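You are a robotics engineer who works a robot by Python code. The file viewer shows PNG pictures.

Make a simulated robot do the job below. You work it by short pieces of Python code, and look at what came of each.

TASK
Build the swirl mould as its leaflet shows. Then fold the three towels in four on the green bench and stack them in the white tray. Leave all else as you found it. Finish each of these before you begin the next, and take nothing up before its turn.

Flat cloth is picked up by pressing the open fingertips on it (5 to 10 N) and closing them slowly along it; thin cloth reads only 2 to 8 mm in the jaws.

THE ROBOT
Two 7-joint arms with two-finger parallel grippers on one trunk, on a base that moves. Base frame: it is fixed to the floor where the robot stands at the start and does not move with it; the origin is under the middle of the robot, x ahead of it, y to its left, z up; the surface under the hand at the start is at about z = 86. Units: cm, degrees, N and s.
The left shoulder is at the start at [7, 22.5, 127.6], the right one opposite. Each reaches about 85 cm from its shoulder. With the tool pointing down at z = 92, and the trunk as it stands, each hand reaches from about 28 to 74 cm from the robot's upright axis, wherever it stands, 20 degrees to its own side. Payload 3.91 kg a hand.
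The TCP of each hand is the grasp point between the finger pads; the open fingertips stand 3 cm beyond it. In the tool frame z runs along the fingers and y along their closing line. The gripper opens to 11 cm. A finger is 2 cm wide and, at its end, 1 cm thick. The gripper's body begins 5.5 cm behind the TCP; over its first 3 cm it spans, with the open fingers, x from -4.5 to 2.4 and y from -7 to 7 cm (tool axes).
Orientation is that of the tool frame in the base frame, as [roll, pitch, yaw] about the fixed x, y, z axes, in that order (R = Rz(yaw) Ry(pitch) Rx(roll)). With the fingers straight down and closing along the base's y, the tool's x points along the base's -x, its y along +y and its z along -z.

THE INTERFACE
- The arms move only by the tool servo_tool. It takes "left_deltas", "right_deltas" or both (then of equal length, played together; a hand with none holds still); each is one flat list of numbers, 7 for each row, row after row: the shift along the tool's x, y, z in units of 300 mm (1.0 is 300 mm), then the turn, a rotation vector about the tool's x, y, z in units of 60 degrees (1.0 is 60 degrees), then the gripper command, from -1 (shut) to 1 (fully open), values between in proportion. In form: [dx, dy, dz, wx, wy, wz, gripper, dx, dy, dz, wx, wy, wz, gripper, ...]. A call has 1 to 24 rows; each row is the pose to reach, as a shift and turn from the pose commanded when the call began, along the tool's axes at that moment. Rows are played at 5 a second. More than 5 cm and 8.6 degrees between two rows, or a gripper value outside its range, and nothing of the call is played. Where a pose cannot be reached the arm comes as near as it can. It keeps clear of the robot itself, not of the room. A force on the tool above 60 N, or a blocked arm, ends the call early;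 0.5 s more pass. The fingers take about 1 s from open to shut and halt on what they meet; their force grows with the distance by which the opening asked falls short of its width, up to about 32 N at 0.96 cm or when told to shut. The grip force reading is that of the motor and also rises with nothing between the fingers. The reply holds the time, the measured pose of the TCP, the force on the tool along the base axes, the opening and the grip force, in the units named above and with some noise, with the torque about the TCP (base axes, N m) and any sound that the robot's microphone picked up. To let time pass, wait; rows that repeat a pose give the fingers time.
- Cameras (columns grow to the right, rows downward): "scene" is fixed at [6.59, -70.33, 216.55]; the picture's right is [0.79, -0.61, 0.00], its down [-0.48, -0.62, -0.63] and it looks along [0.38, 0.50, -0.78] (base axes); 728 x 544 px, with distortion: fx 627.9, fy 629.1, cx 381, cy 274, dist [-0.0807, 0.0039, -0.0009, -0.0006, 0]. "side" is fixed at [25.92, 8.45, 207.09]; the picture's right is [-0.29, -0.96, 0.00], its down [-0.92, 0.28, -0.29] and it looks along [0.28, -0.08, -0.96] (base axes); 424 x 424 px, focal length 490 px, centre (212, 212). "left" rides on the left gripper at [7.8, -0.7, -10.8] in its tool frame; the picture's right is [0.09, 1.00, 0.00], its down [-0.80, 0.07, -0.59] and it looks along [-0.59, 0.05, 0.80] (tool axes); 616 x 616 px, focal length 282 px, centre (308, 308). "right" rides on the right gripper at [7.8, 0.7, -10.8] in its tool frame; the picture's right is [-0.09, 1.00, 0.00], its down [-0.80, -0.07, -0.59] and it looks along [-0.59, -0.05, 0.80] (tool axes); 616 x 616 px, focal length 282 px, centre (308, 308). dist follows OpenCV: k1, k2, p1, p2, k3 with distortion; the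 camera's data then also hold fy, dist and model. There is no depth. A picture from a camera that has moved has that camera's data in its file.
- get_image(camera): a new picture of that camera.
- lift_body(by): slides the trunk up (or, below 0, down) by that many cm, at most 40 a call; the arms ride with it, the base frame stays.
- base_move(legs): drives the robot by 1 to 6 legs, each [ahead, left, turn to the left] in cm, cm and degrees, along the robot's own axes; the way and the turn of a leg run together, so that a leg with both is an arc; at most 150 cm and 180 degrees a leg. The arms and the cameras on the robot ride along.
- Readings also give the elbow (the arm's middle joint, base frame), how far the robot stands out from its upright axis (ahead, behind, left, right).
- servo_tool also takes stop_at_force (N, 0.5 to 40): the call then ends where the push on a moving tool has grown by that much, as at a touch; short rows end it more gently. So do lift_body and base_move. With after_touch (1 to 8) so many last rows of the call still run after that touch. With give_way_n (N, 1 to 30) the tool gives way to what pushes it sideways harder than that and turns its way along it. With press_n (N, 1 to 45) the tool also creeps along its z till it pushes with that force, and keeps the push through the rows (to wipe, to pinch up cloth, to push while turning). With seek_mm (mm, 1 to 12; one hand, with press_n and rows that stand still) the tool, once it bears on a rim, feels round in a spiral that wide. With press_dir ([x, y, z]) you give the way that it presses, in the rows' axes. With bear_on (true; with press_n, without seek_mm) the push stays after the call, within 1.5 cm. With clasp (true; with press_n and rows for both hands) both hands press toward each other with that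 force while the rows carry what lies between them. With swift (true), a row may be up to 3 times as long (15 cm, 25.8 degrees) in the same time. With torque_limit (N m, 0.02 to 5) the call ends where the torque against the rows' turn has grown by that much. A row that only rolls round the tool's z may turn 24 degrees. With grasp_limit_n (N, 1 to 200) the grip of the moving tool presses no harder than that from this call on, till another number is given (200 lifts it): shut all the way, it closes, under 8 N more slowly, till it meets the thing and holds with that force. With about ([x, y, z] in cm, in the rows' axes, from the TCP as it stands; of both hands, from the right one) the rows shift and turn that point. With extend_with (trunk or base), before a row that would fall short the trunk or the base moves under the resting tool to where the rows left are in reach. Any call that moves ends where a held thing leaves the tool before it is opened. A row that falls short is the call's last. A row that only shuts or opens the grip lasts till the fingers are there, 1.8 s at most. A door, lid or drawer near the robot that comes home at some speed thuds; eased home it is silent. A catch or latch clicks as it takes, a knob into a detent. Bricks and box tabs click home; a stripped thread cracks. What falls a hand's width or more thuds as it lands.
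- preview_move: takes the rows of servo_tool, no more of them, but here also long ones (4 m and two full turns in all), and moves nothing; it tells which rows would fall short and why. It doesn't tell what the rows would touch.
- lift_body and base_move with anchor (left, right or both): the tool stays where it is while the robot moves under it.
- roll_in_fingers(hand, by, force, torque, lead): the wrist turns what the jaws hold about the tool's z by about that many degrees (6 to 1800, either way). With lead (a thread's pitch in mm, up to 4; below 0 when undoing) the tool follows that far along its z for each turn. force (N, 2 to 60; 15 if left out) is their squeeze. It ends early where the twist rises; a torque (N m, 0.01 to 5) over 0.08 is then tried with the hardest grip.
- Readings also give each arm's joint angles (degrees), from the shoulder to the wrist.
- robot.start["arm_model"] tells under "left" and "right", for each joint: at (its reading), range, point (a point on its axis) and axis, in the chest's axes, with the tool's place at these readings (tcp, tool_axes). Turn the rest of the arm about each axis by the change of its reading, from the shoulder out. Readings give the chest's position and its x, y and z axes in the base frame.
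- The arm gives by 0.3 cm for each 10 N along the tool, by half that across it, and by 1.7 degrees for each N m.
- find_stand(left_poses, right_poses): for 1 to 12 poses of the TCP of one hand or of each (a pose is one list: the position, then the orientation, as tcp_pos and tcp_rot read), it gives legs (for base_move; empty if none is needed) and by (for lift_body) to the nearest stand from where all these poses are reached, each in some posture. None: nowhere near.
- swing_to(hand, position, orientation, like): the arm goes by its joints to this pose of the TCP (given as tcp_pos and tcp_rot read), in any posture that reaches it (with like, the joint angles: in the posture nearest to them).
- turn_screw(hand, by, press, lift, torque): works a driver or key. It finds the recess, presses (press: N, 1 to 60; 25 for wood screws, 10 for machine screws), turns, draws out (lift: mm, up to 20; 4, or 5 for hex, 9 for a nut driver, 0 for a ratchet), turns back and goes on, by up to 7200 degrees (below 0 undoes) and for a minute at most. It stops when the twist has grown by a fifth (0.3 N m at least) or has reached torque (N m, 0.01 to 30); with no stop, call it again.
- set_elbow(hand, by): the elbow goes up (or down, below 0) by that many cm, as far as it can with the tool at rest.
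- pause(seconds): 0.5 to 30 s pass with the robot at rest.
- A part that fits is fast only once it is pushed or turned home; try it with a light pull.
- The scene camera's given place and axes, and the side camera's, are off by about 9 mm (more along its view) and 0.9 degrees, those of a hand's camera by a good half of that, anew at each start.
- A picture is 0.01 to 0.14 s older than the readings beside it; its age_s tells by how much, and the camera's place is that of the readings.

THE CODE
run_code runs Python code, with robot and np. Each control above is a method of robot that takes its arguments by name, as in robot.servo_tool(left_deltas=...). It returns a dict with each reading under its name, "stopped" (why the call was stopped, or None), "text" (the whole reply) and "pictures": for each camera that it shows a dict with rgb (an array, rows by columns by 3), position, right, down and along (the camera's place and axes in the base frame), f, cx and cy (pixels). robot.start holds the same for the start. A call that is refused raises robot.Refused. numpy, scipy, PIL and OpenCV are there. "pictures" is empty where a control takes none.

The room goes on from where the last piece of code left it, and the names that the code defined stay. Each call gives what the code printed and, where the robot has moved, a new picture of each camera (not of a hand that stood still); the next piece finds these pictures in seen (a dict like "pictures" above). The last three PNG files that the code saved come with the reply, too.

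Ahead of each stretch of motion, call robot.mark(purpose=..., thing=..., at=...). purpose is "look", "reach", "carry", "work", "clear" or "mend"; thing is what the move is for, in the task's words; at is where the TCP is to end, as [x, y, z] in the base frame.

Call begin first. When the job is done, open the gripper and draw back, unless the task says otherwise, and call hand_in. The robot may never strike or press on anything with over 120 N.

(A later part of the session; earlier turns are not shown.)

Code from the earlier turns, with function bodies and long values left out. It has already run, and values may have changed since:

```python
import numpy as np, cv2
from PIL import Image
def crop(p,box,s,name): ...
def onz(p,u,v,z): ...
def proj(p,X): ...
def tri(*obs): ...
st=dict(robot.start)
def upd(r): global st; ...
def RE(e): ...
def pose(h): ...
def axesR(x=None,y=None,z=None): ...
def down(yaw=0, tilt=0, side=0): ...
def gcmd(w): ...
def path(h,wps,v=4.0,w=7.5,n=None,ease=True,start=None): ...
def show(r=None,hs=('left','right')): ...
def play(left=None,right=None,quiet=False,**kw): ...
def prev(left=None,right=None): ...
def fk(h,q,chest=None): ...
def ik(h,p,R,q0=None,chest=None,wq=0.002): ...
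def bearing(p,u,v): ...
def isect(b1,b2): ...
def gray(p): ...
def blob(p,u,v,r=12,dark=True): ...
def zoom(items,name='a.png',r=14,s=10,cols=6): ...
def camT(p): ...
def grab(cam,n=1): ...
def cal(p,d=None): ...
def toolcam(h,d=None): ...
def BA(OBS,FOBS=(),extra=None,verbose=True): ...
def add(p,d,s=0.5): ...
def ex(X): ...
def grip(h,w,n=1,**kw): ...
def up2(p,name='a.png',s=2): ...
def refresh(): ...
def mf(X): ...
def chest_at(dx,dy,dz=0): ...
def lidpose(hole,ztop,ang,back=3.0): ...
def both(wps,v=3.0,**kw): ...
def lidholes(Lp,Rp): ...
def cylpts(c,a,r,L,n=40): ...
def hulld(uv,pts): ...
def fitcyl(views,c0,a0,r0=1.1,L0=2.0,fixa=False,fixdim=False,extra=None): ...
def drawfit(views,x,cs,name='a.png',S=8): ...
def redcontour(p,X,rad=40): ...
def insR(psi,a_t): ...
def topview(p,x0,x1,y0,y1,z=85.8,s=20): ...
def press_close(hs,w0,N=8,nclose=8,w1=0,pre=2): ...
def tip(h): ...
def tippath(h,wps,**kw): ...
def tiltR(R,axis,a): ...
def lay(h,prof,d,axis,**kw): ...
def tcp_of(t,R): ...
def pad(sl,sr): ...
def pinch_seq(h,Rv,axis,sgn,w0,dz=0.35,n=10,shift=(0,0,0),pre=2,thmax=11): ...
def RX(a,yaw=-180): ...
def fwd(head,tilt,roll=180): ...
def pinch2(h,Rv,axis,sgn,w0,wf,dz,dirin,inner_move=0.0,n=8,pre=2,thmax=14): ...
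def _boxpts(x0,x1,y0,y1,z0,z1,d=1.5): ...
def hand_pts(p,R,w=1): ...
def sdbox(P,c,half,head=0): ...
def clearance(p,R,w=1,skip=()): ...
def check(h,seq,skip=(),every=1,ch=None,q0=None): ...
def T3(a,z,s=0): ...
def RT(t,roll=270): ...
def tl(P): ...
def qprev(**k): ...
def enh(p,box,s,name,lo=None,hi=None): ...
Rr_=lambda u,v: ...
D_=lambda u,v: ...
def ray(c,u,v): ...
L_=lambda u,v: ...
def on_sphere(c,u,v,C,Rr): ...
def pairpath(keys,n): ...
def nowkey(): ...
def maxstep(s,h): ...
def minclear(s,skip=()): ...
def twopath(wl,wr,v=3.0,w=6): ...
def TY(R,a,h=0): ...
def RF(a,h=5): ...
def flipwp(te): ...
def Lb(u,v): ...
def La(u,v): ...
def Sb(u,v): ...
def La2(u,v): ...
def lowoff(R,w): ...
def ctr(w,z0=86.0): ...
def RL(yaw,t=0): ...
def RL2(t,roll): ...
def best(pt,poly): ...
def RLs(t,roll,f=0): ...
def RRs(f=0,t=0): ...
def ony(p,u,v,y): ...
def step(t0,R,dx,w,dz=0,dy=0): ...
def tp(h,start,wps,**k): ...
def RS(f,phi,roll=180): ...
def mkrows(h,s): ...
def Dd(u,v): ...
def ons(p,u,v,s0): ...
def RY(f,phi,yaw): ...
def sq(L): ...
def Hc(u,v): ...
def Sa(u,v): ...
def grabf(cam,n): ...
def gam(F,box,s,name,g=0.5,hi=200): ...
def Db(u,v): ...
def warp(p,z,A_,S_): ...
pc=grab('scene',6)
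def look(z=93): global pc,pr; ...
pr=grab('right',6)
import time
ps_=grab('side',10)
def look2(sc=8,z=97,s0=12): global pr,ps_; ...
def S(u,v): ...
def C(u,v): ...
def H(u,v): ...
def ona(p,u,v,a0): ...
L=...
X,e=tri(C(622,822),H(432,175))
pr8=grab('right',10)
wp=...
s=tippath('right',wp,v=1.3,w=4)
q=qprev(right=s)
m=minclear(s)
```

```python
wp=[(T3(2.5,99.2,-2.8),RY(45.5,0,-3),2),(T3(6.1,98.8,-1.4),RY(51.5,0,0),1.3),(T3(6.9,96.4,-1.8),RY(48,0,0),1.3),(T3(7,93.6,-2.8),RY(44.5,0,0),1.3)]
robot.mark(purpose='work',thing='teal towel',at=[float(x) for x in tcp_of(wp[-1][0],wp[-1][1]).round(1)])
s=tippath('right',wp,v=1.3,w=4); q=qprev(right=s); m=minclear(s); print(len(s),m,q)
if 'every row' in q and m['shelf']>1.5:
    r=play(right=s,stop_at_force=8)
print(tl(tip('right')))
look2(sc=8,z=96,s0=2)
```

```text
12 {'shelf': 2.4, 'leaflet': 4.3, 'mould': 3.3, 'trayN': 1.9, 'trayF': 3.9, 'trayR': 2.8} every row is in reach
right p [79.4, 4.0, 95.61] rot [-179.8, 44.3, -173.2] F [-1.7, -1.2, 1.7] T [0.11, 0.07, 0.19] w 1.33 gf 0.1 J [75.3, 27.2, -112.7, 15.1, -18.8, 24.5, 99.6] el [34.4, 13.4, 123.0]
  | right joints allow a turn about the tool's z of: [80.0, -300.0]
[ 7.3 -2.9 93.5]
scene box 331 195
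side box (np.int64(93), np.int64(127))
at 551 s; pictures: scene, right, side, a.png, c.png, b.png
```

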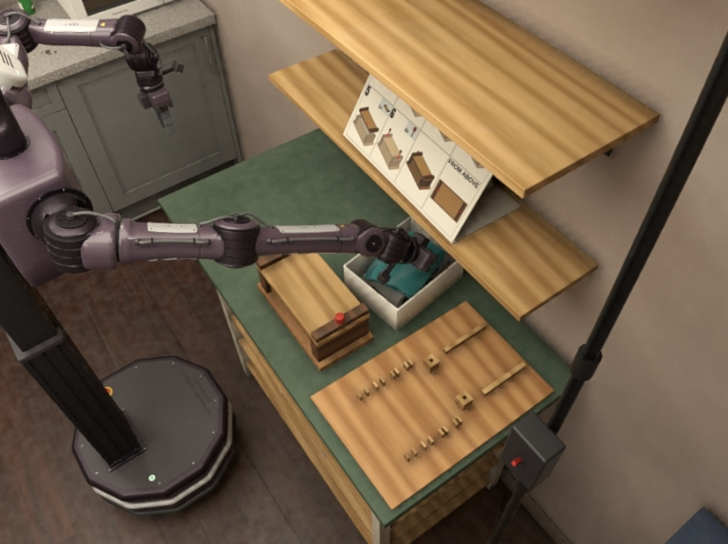

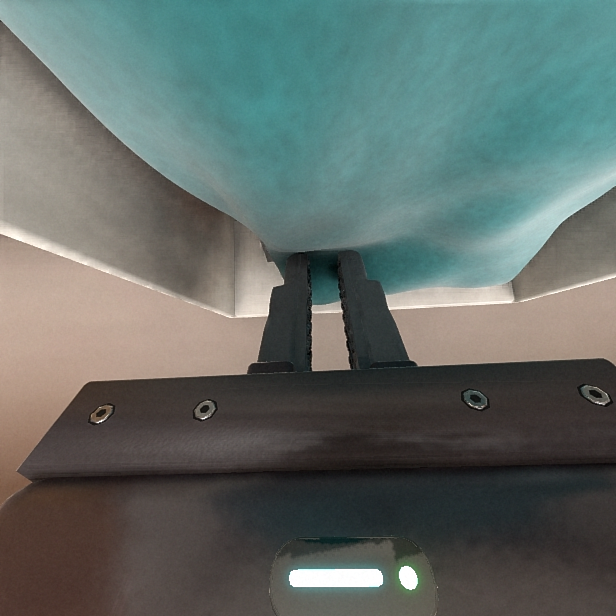

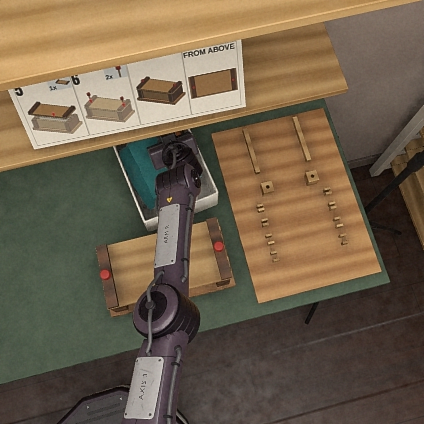

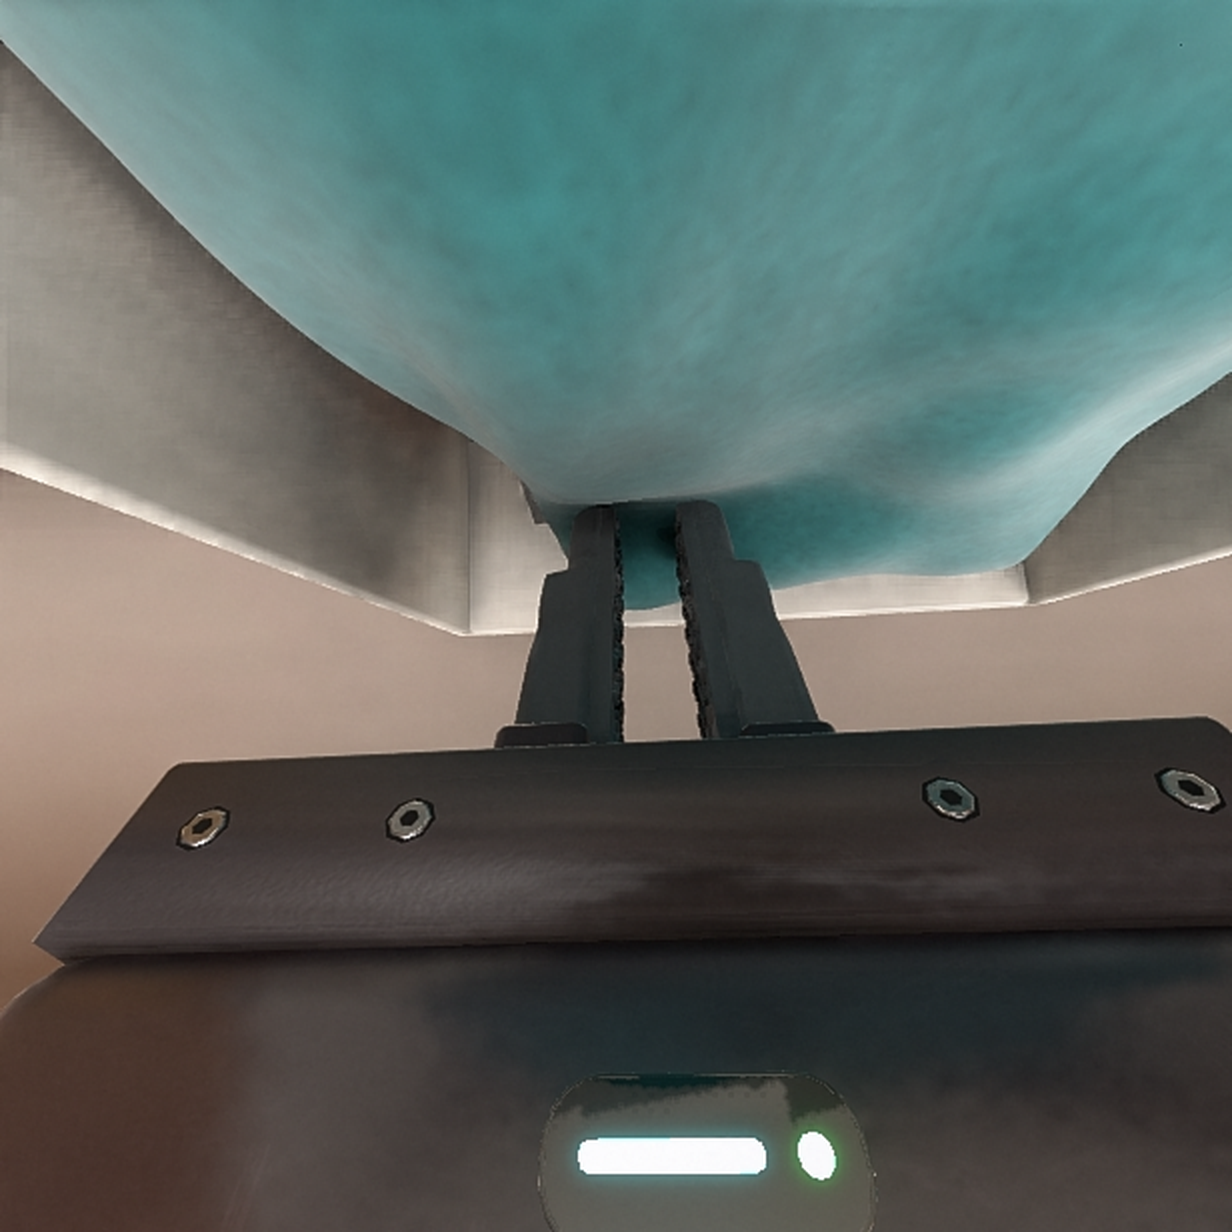

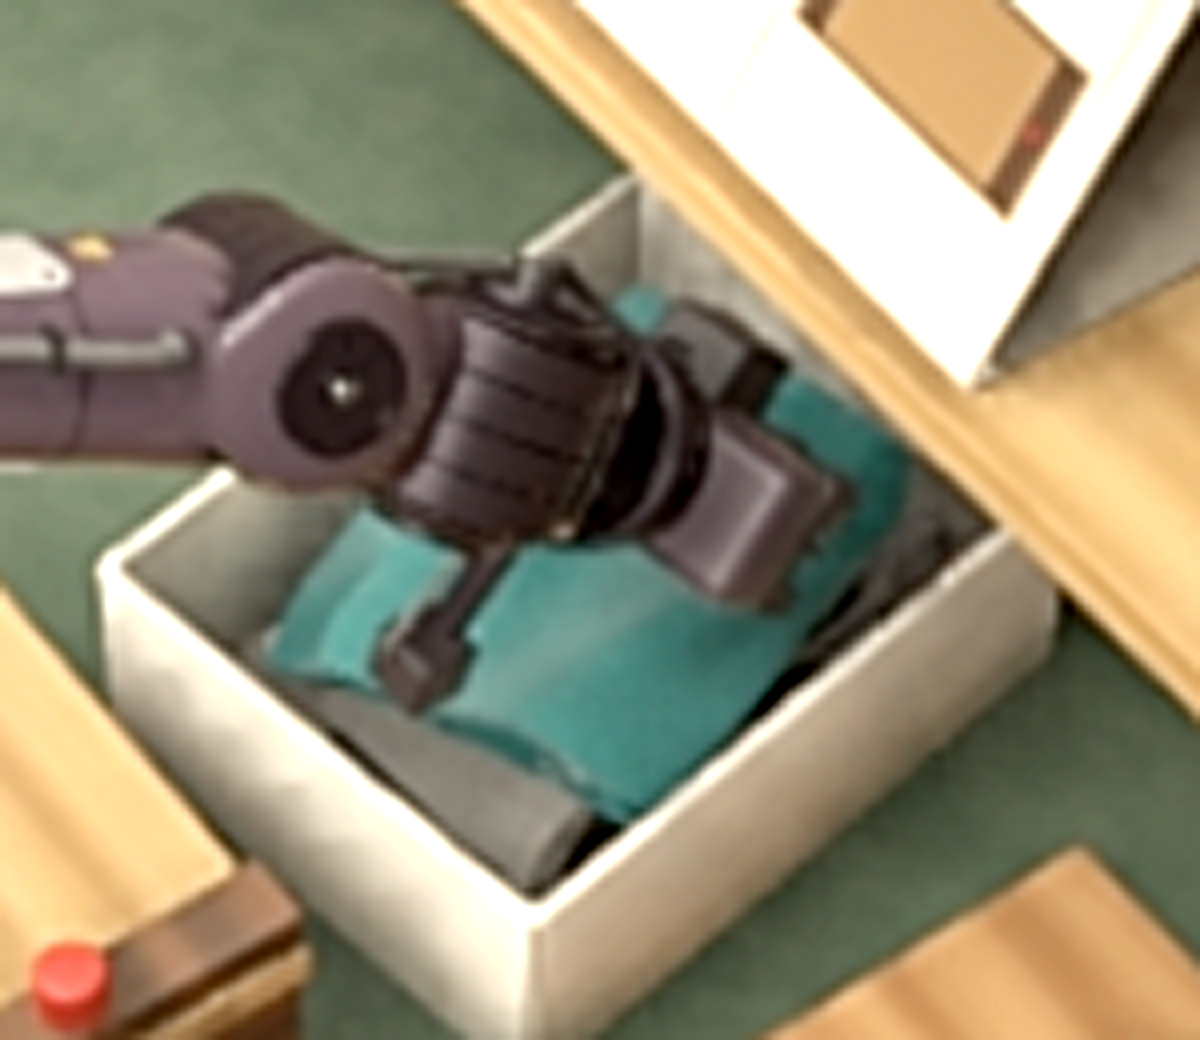

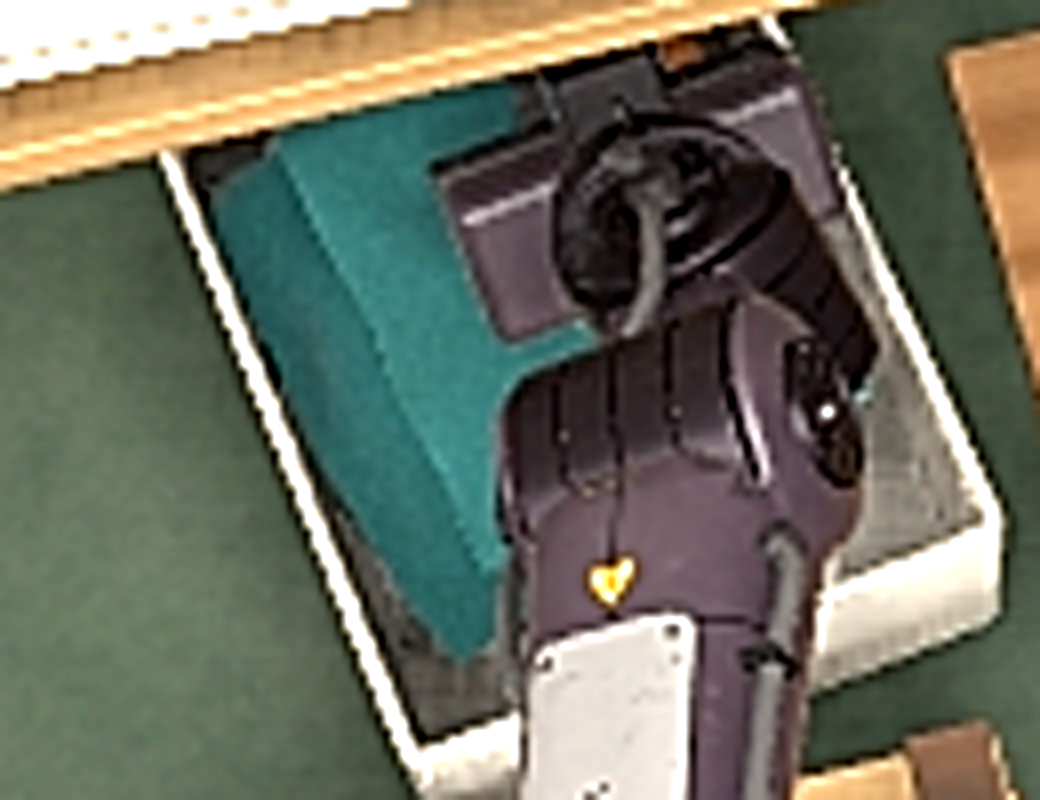

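```python
s=tippath('right',[(T3(7.1,92.5,-3.0),RY(42.5,0,0),1.3)],v=0.6,w=2); q=qprev(right=s); m=minclear(s); print(len(s),m,q)
if 'every row' in q and min(m.values())>1.0:
    r=play(right=s,stop_at_force=6)
wp=[(T3(6.6,96.3,-2.7),RY(47,0,0),1.3),(T3(4.2,99.0,-2.4),RY(47.5,0,0),1.6),(T3(-1.5,101.8,-2.0),RY(42.5,0,0),3.5),(T3(-7.5,105.2,-1.2),RY(36.5,0,0),5.5),(T3(-12.5,107.8,-0.3),RY(32,0,-1),7)]
robot.mark(purpose='clear',thing='teal towel',at=[float(x) for x in tcp_of(wp[-1][0],wp[-1][1]).round(1)])
s=tippath('right',wp,v=2.2,w=4.5); q=qprev(right=s); m=minclear(s); print(len(s),m,q)
if 'every row' in q and m['shelf']>1.4:
    r=play(right=s)
time.sleep(0.8)
look2(sc=8,z=96,s0=2)
```

```text
4 {'shelf': 2.7, 'leaflet': 4.8, 'mould': 4.2, 'trayN': 1.6, 'trayF': 3.7, 'trayR': 2.0} every row is in reach
right p [79.34, 3.99, 94.73] rot [179.8, 42.5, -173.8] F [-3.5, -1.6, 2.8] T [0.29, -0.29, 0.21] w 1.33 gf 0.1 J [72.8, 22.4, -135.4, 6.8, -4.5, 33.0, 124.6] el [34.6, 15.3, 120.9]
  | right joints allow a turn about the tool's z of: [50.0, -310.0]
14 {'shelf': 2.1, 'leaflet': 4.3, 'mould': 3.7, 'trayN': 2.2, 'trayF': 3.8, 'trayR': 3.0} every row is in reach
right p [59.56, 4.37, 110.34] rot [179.8, 32.1, -174.6] F [-1.7, -0.5, 0.6] T [0.26, -0.06, -0.02] w 6.83 gf 0.1 J [94.7, 75.7, -91.1, 91.2, -61.5, -3.9, 98.8] el [17.2, -3.0, 131.3]
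  | right joints allow a turn about the tool's z of: [70.0, -270.0]
scene box 331 195
side box (np.int64(93), np.int64(127))
at 555 s; pictures: scene, right, side, a.png, c.png, b.png
```

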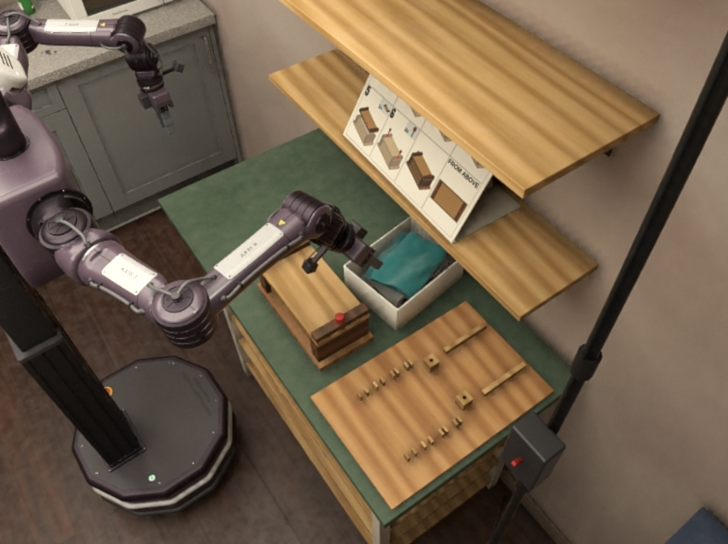

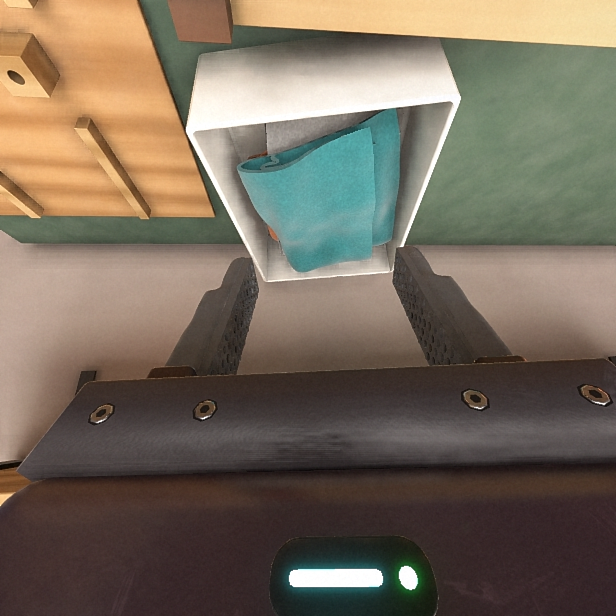

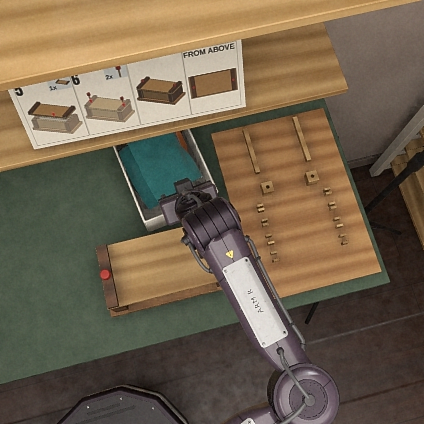

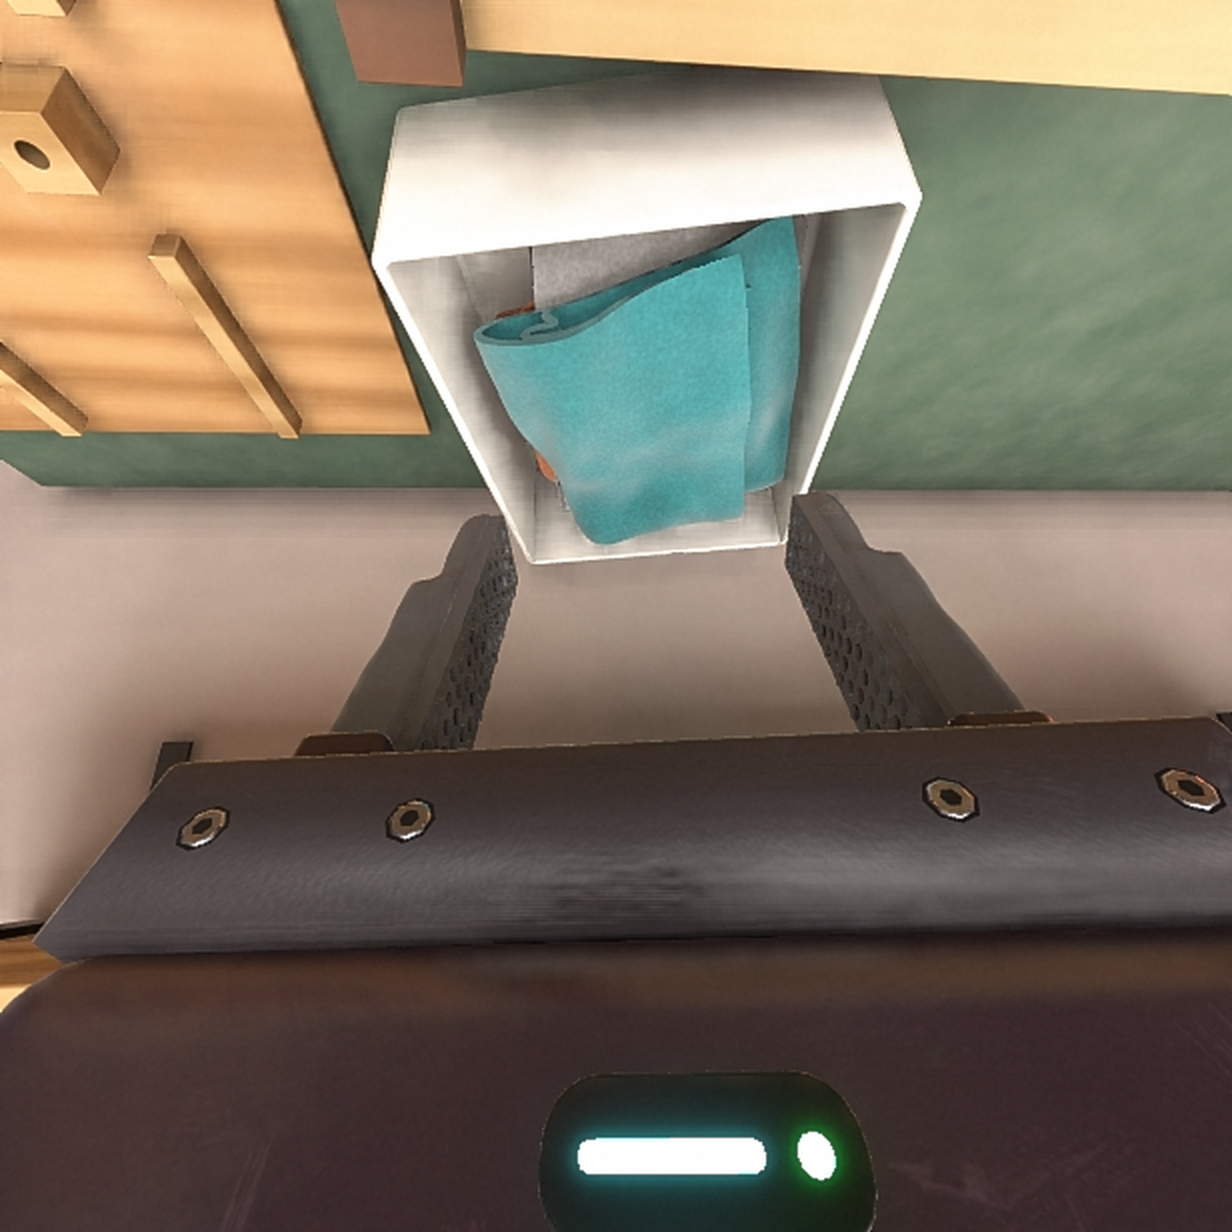

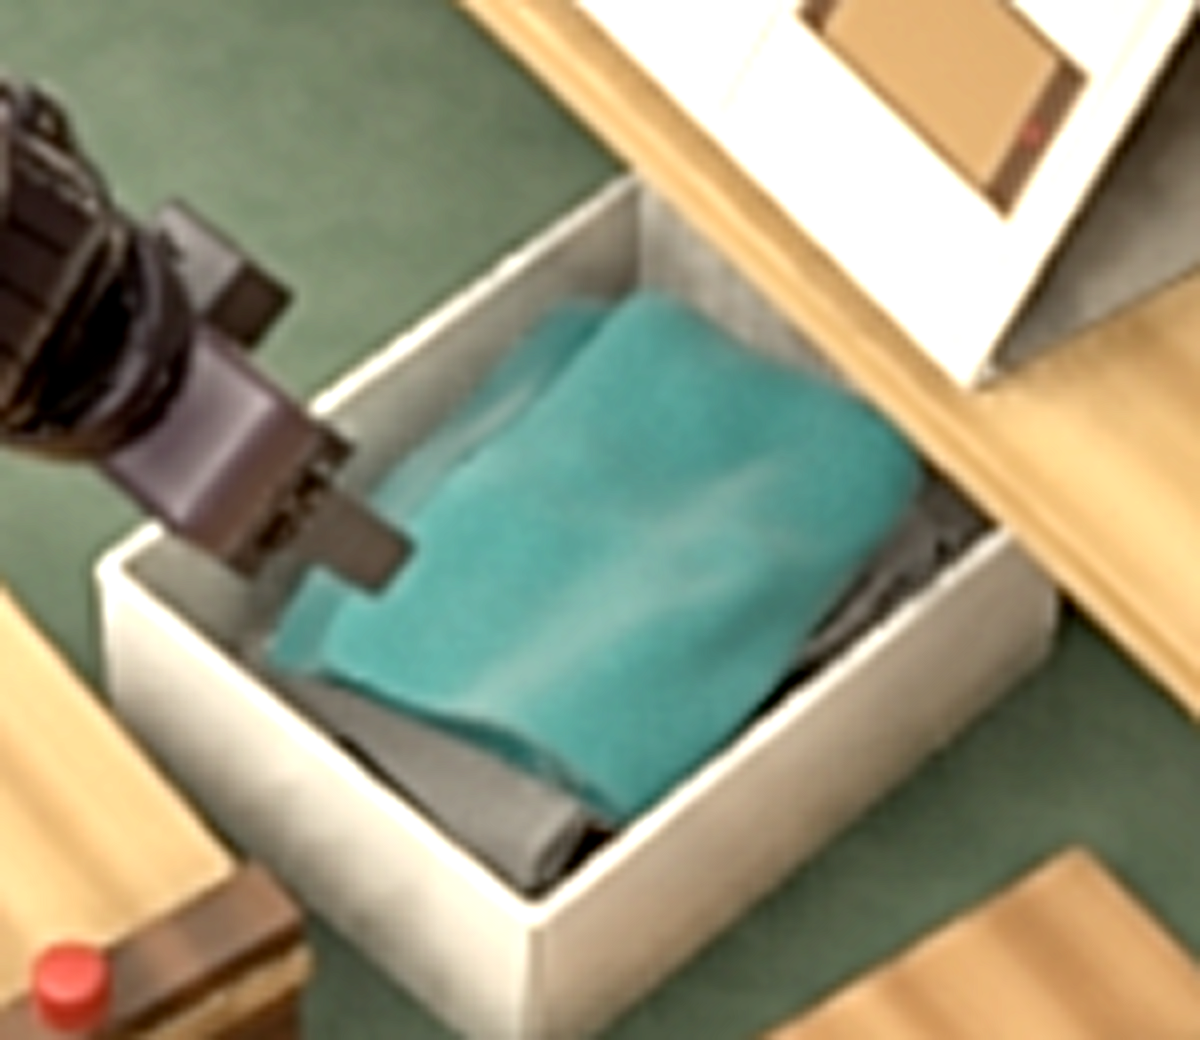

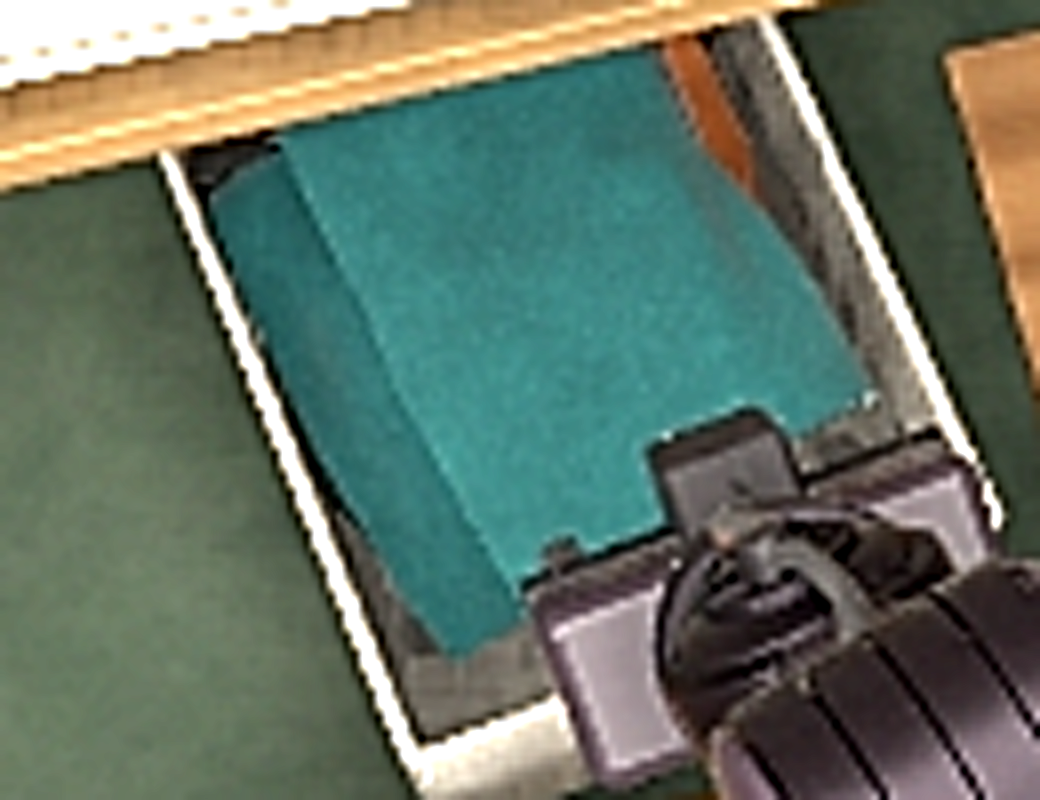

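```python
pcc=cal(pc); prc=cal(pr); psc=cal(ps_)
for nm,o in [('top near',(C(315,668),H(742,254))),('low near',(C(265,665),H(792,218))),('top far',(C(645,292),H(743,515))),('low far',(C(565,302),H(783,480))),('crease near',(C(622,822),H(475,335))),('crease far',(C(905,440),H(598,542)))]:
    X,e=tri(*o); print(nm,tl(X),e)
print('bulge',[ona(*H(600,544),a0) for a0 in (7,8,9)])
pc=grab('scene',10); ps_=grab('side',10)
s0=robot.start['pictures']
Image.fromarray(np.hstack([s0['scene']['rgb'],pc['rgb']])).save('a.png')
Image.fromarray(np.hstack([s0['side']['rgb'],ps_['rgb']])).resize((1696,848),Image.LANCZOS).save('b.png')
crop(pc,(235,200,475,380),5,'c.png')
```

```text
top near [-8.   4.4 91.1] [0.18, 0.18]
low near [-7.9  6.9 89. ] [0.21, 0.21]
top far [ 8.7  6.2 94.4] [0.04, 0.04]
low far [ 7.9  9.  92.4] [0.01, 0.01]
crease near [-6.6 -7.7 92.9] [0.05, 0.05]
crease far [10.  -4.2 94.7] [0.14, 0.14]
bulge [array([ 7. , -3.6, 96.7]), array([ 8. , -3.7, 96.2]), array([ 9. , -3.8, 95.6])]
at 555 s; pictures: a.png, b.png, c.png
```

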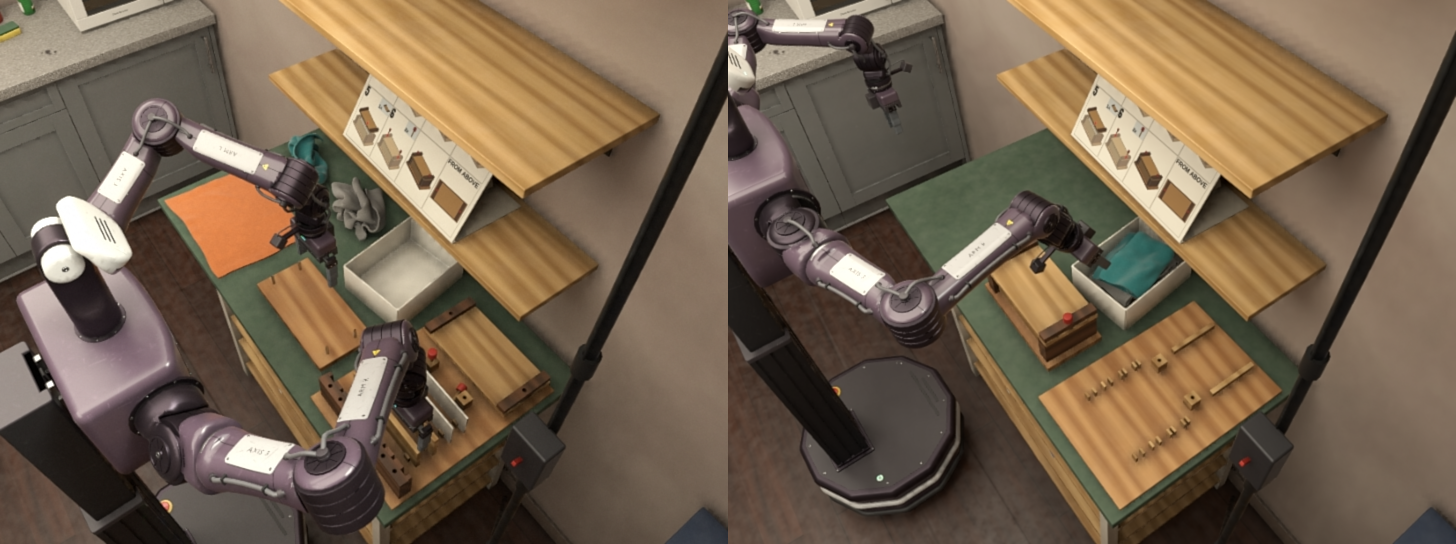

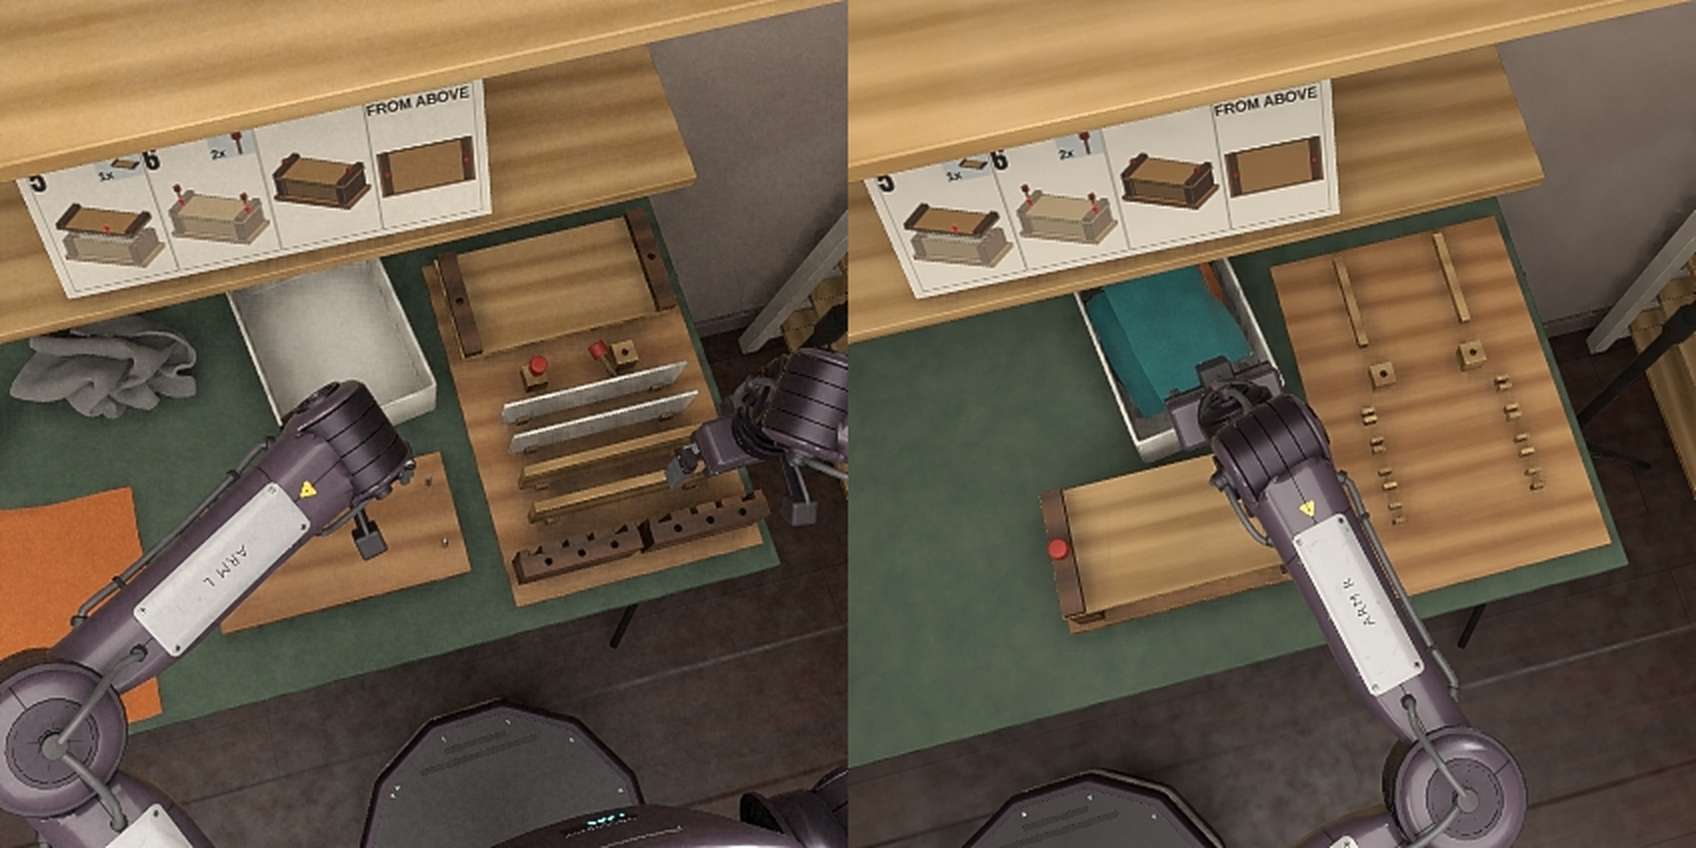

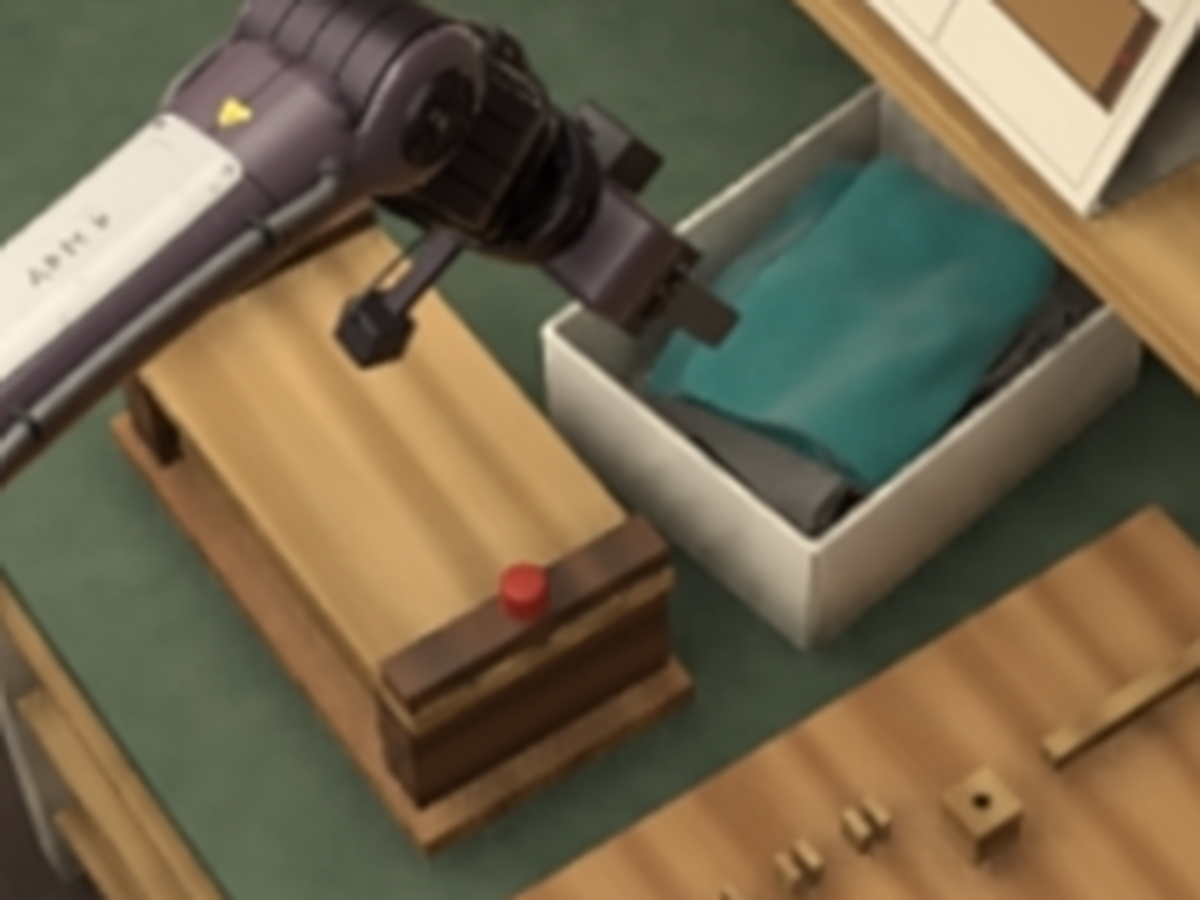

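```python
Rq=RY(30,0,-1); t=T3(-15,114.5,0)
robot.mark(purpose='clear',thing='teal towel',at=[float(x) for x in tcp_of(t,Rq).round(1)])
s=tippath('right',[(t,Rq,11)],v=2.2,w=4)
pl,Rl=pose('left'); sl=[(pl,Rl,w) for w in np.linspace(4,11,len(s)+1)[1:]]
q=qprev(right=s); m=minclear(s); print(len(s),m,q)
if 'every row' in q and all(v>2 for v in m.values()):
    r=play(left=sl,right=s)
r=upd(robot.pause(seconds=1.0)); print(st['left_gripper_width'],st['right_gripper_width'],tip('right').round(1),tip('left').round(1))
pc=grab('scene',8); crop(pc,(235,160,495,380),4.5,'c.png')
pr=grab('right',4); up2(pr,'a.png',2)
```

```text
5 {} every row is in reach
left p [45.86, 78.33, 108.56] rot [171.9, -0.3, 0.0] F [0.0, -0.2, 2.2] T [0.06, -0.1, 0.03] w 10.96 gf 0.0 J [121.2, 66.2, -119.8, 109.6, -79.3, 16.8, -47.6] el [20.7, 97.3, 136.8]
right p [57.51, 4.51, 117.07] rot [-179.9, 30.0, -174.4] F [-1.2, -1.0, 1.1] T [0.24, -0.1, -0.14] w 11.01 gf 0.2 J [101.4, 75.7, -85.5, 92.3, -75.7, -2.3, 100.6] el [17.0, -3.0, 132.6]
  | left joints allow a turn about the tool's z of: [130.0, -220.0]
  | right joints allow a turn about the tool's z of: [70.0, -270.0]
10.96 11.01 [ 59.    4.6 114.5] [ 45.9  77.9 105.6]
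at 559 s; pictures: scene, right, left, side, c.png, a.png
```

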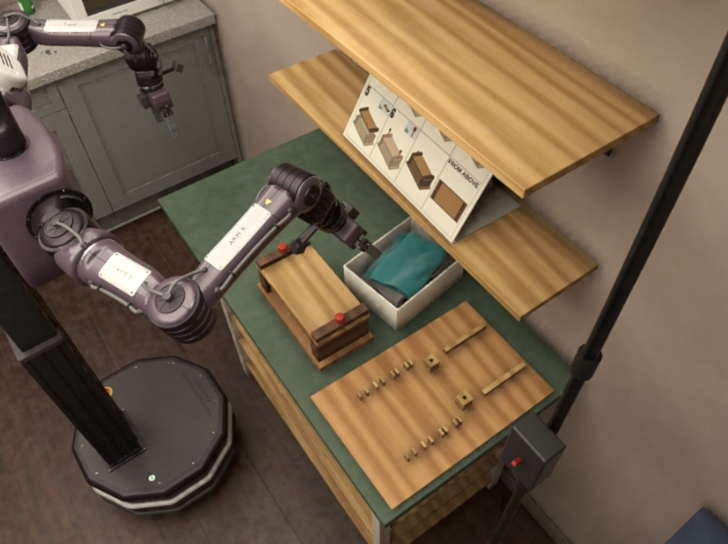

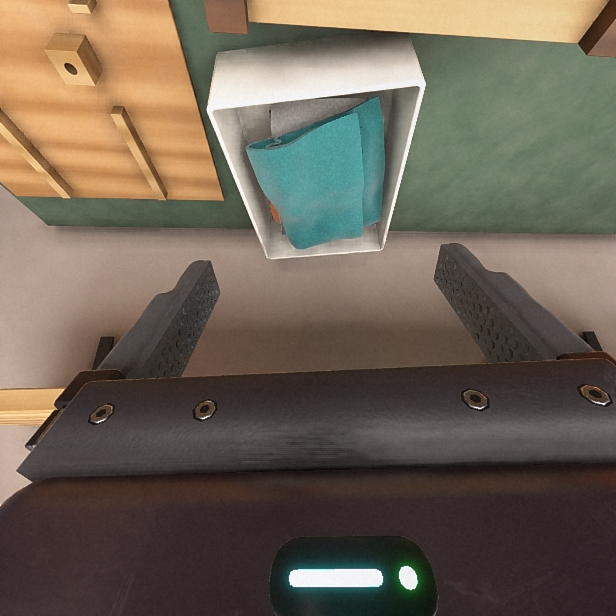

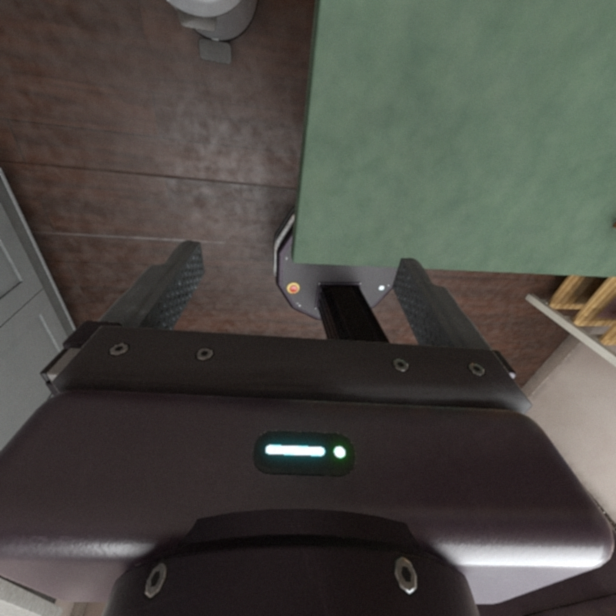

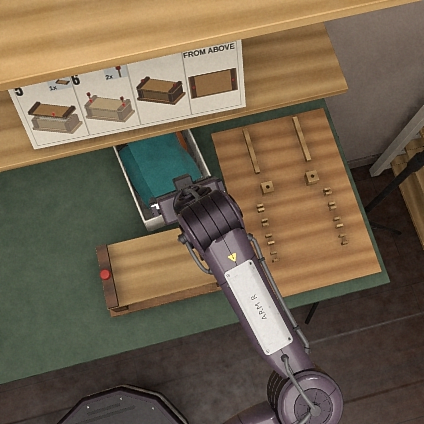

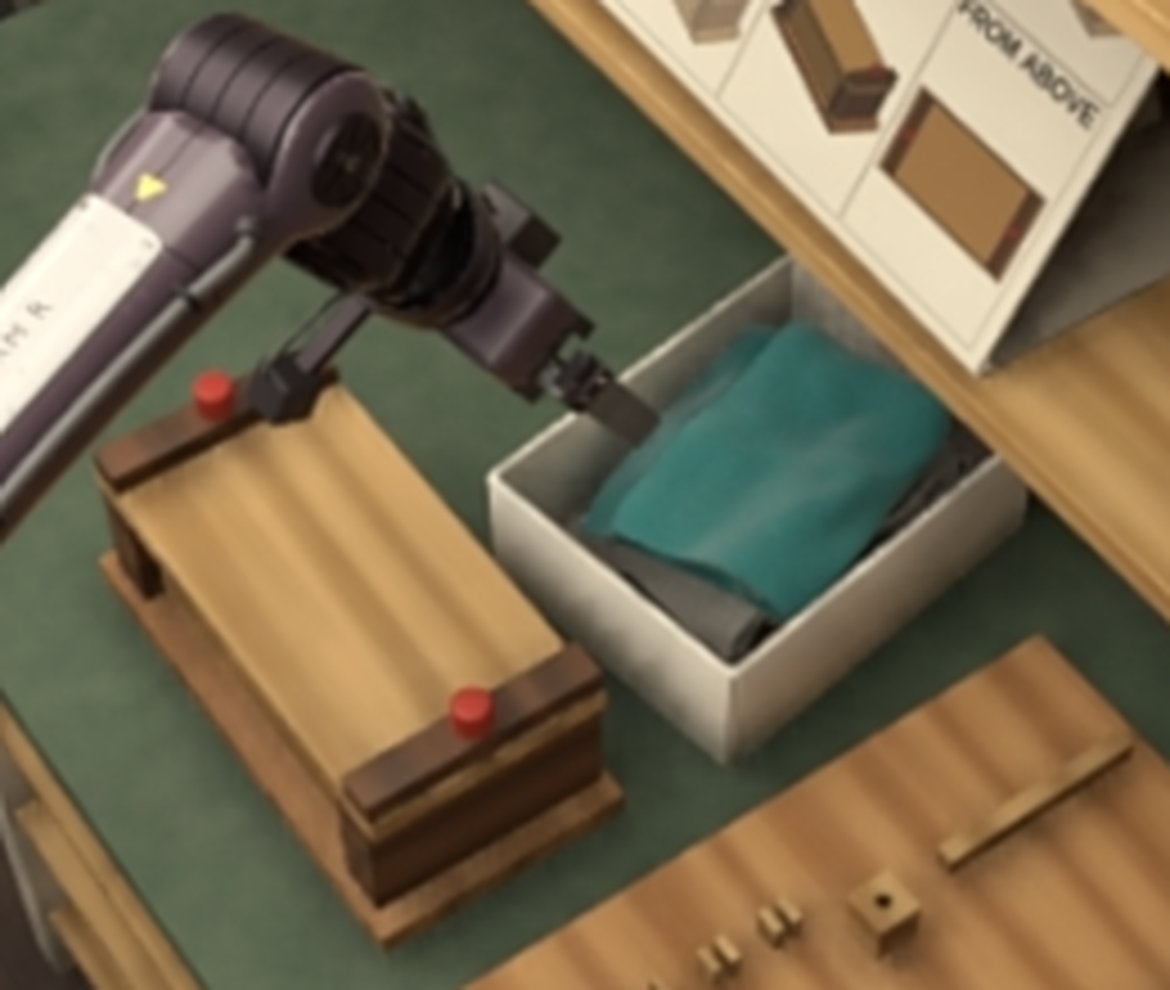

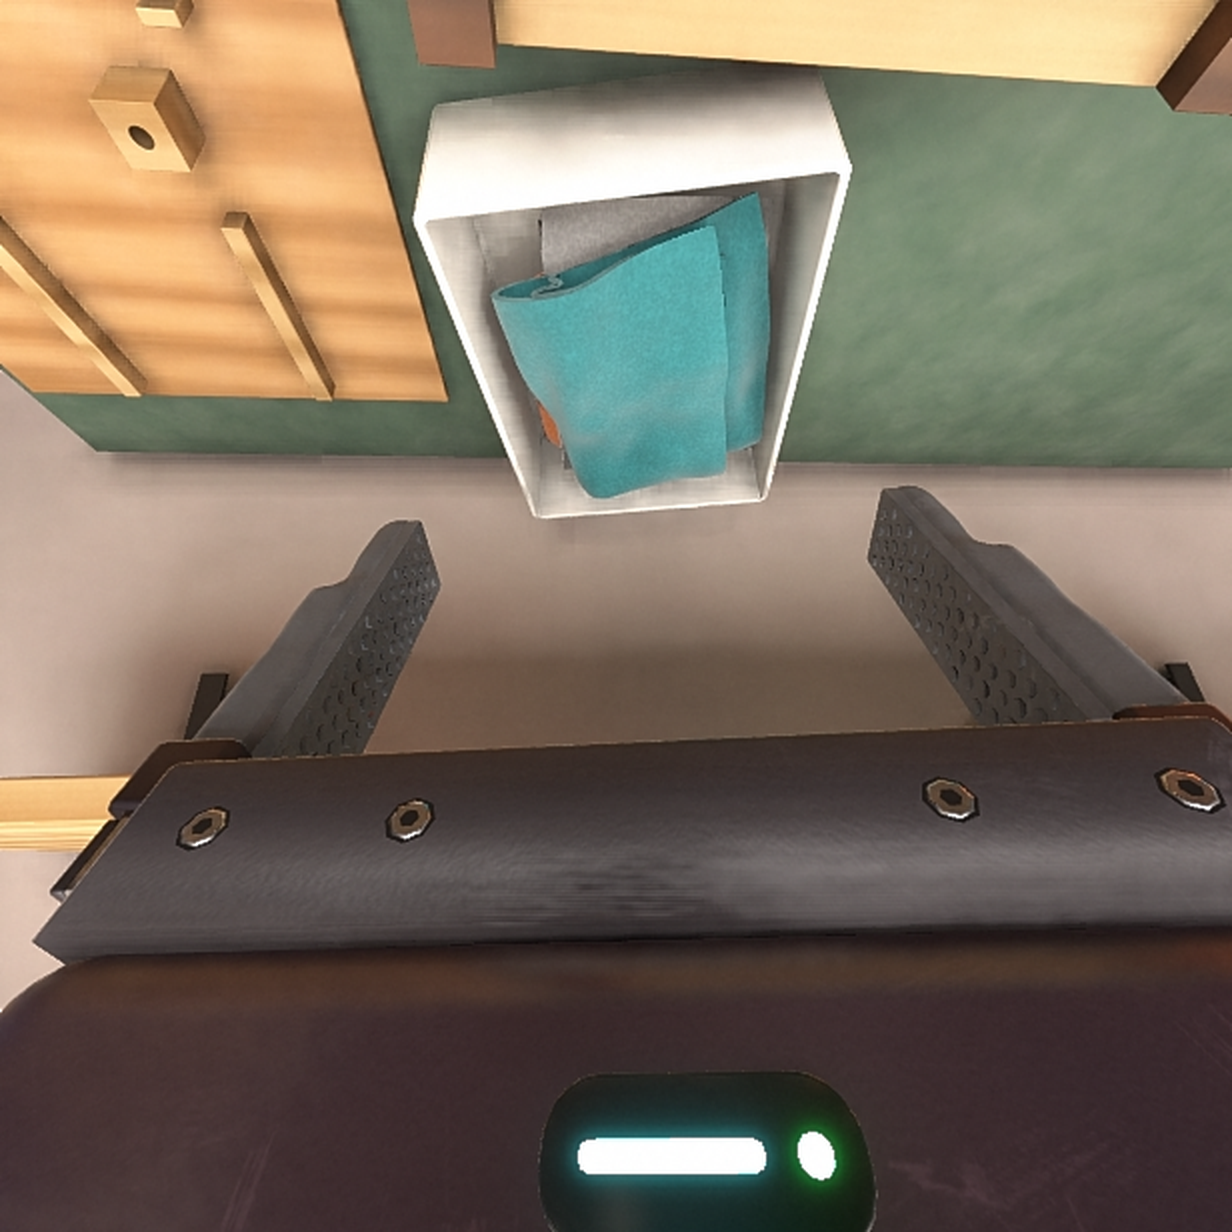

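Request:
hand_in()

```text
Handed in.
```

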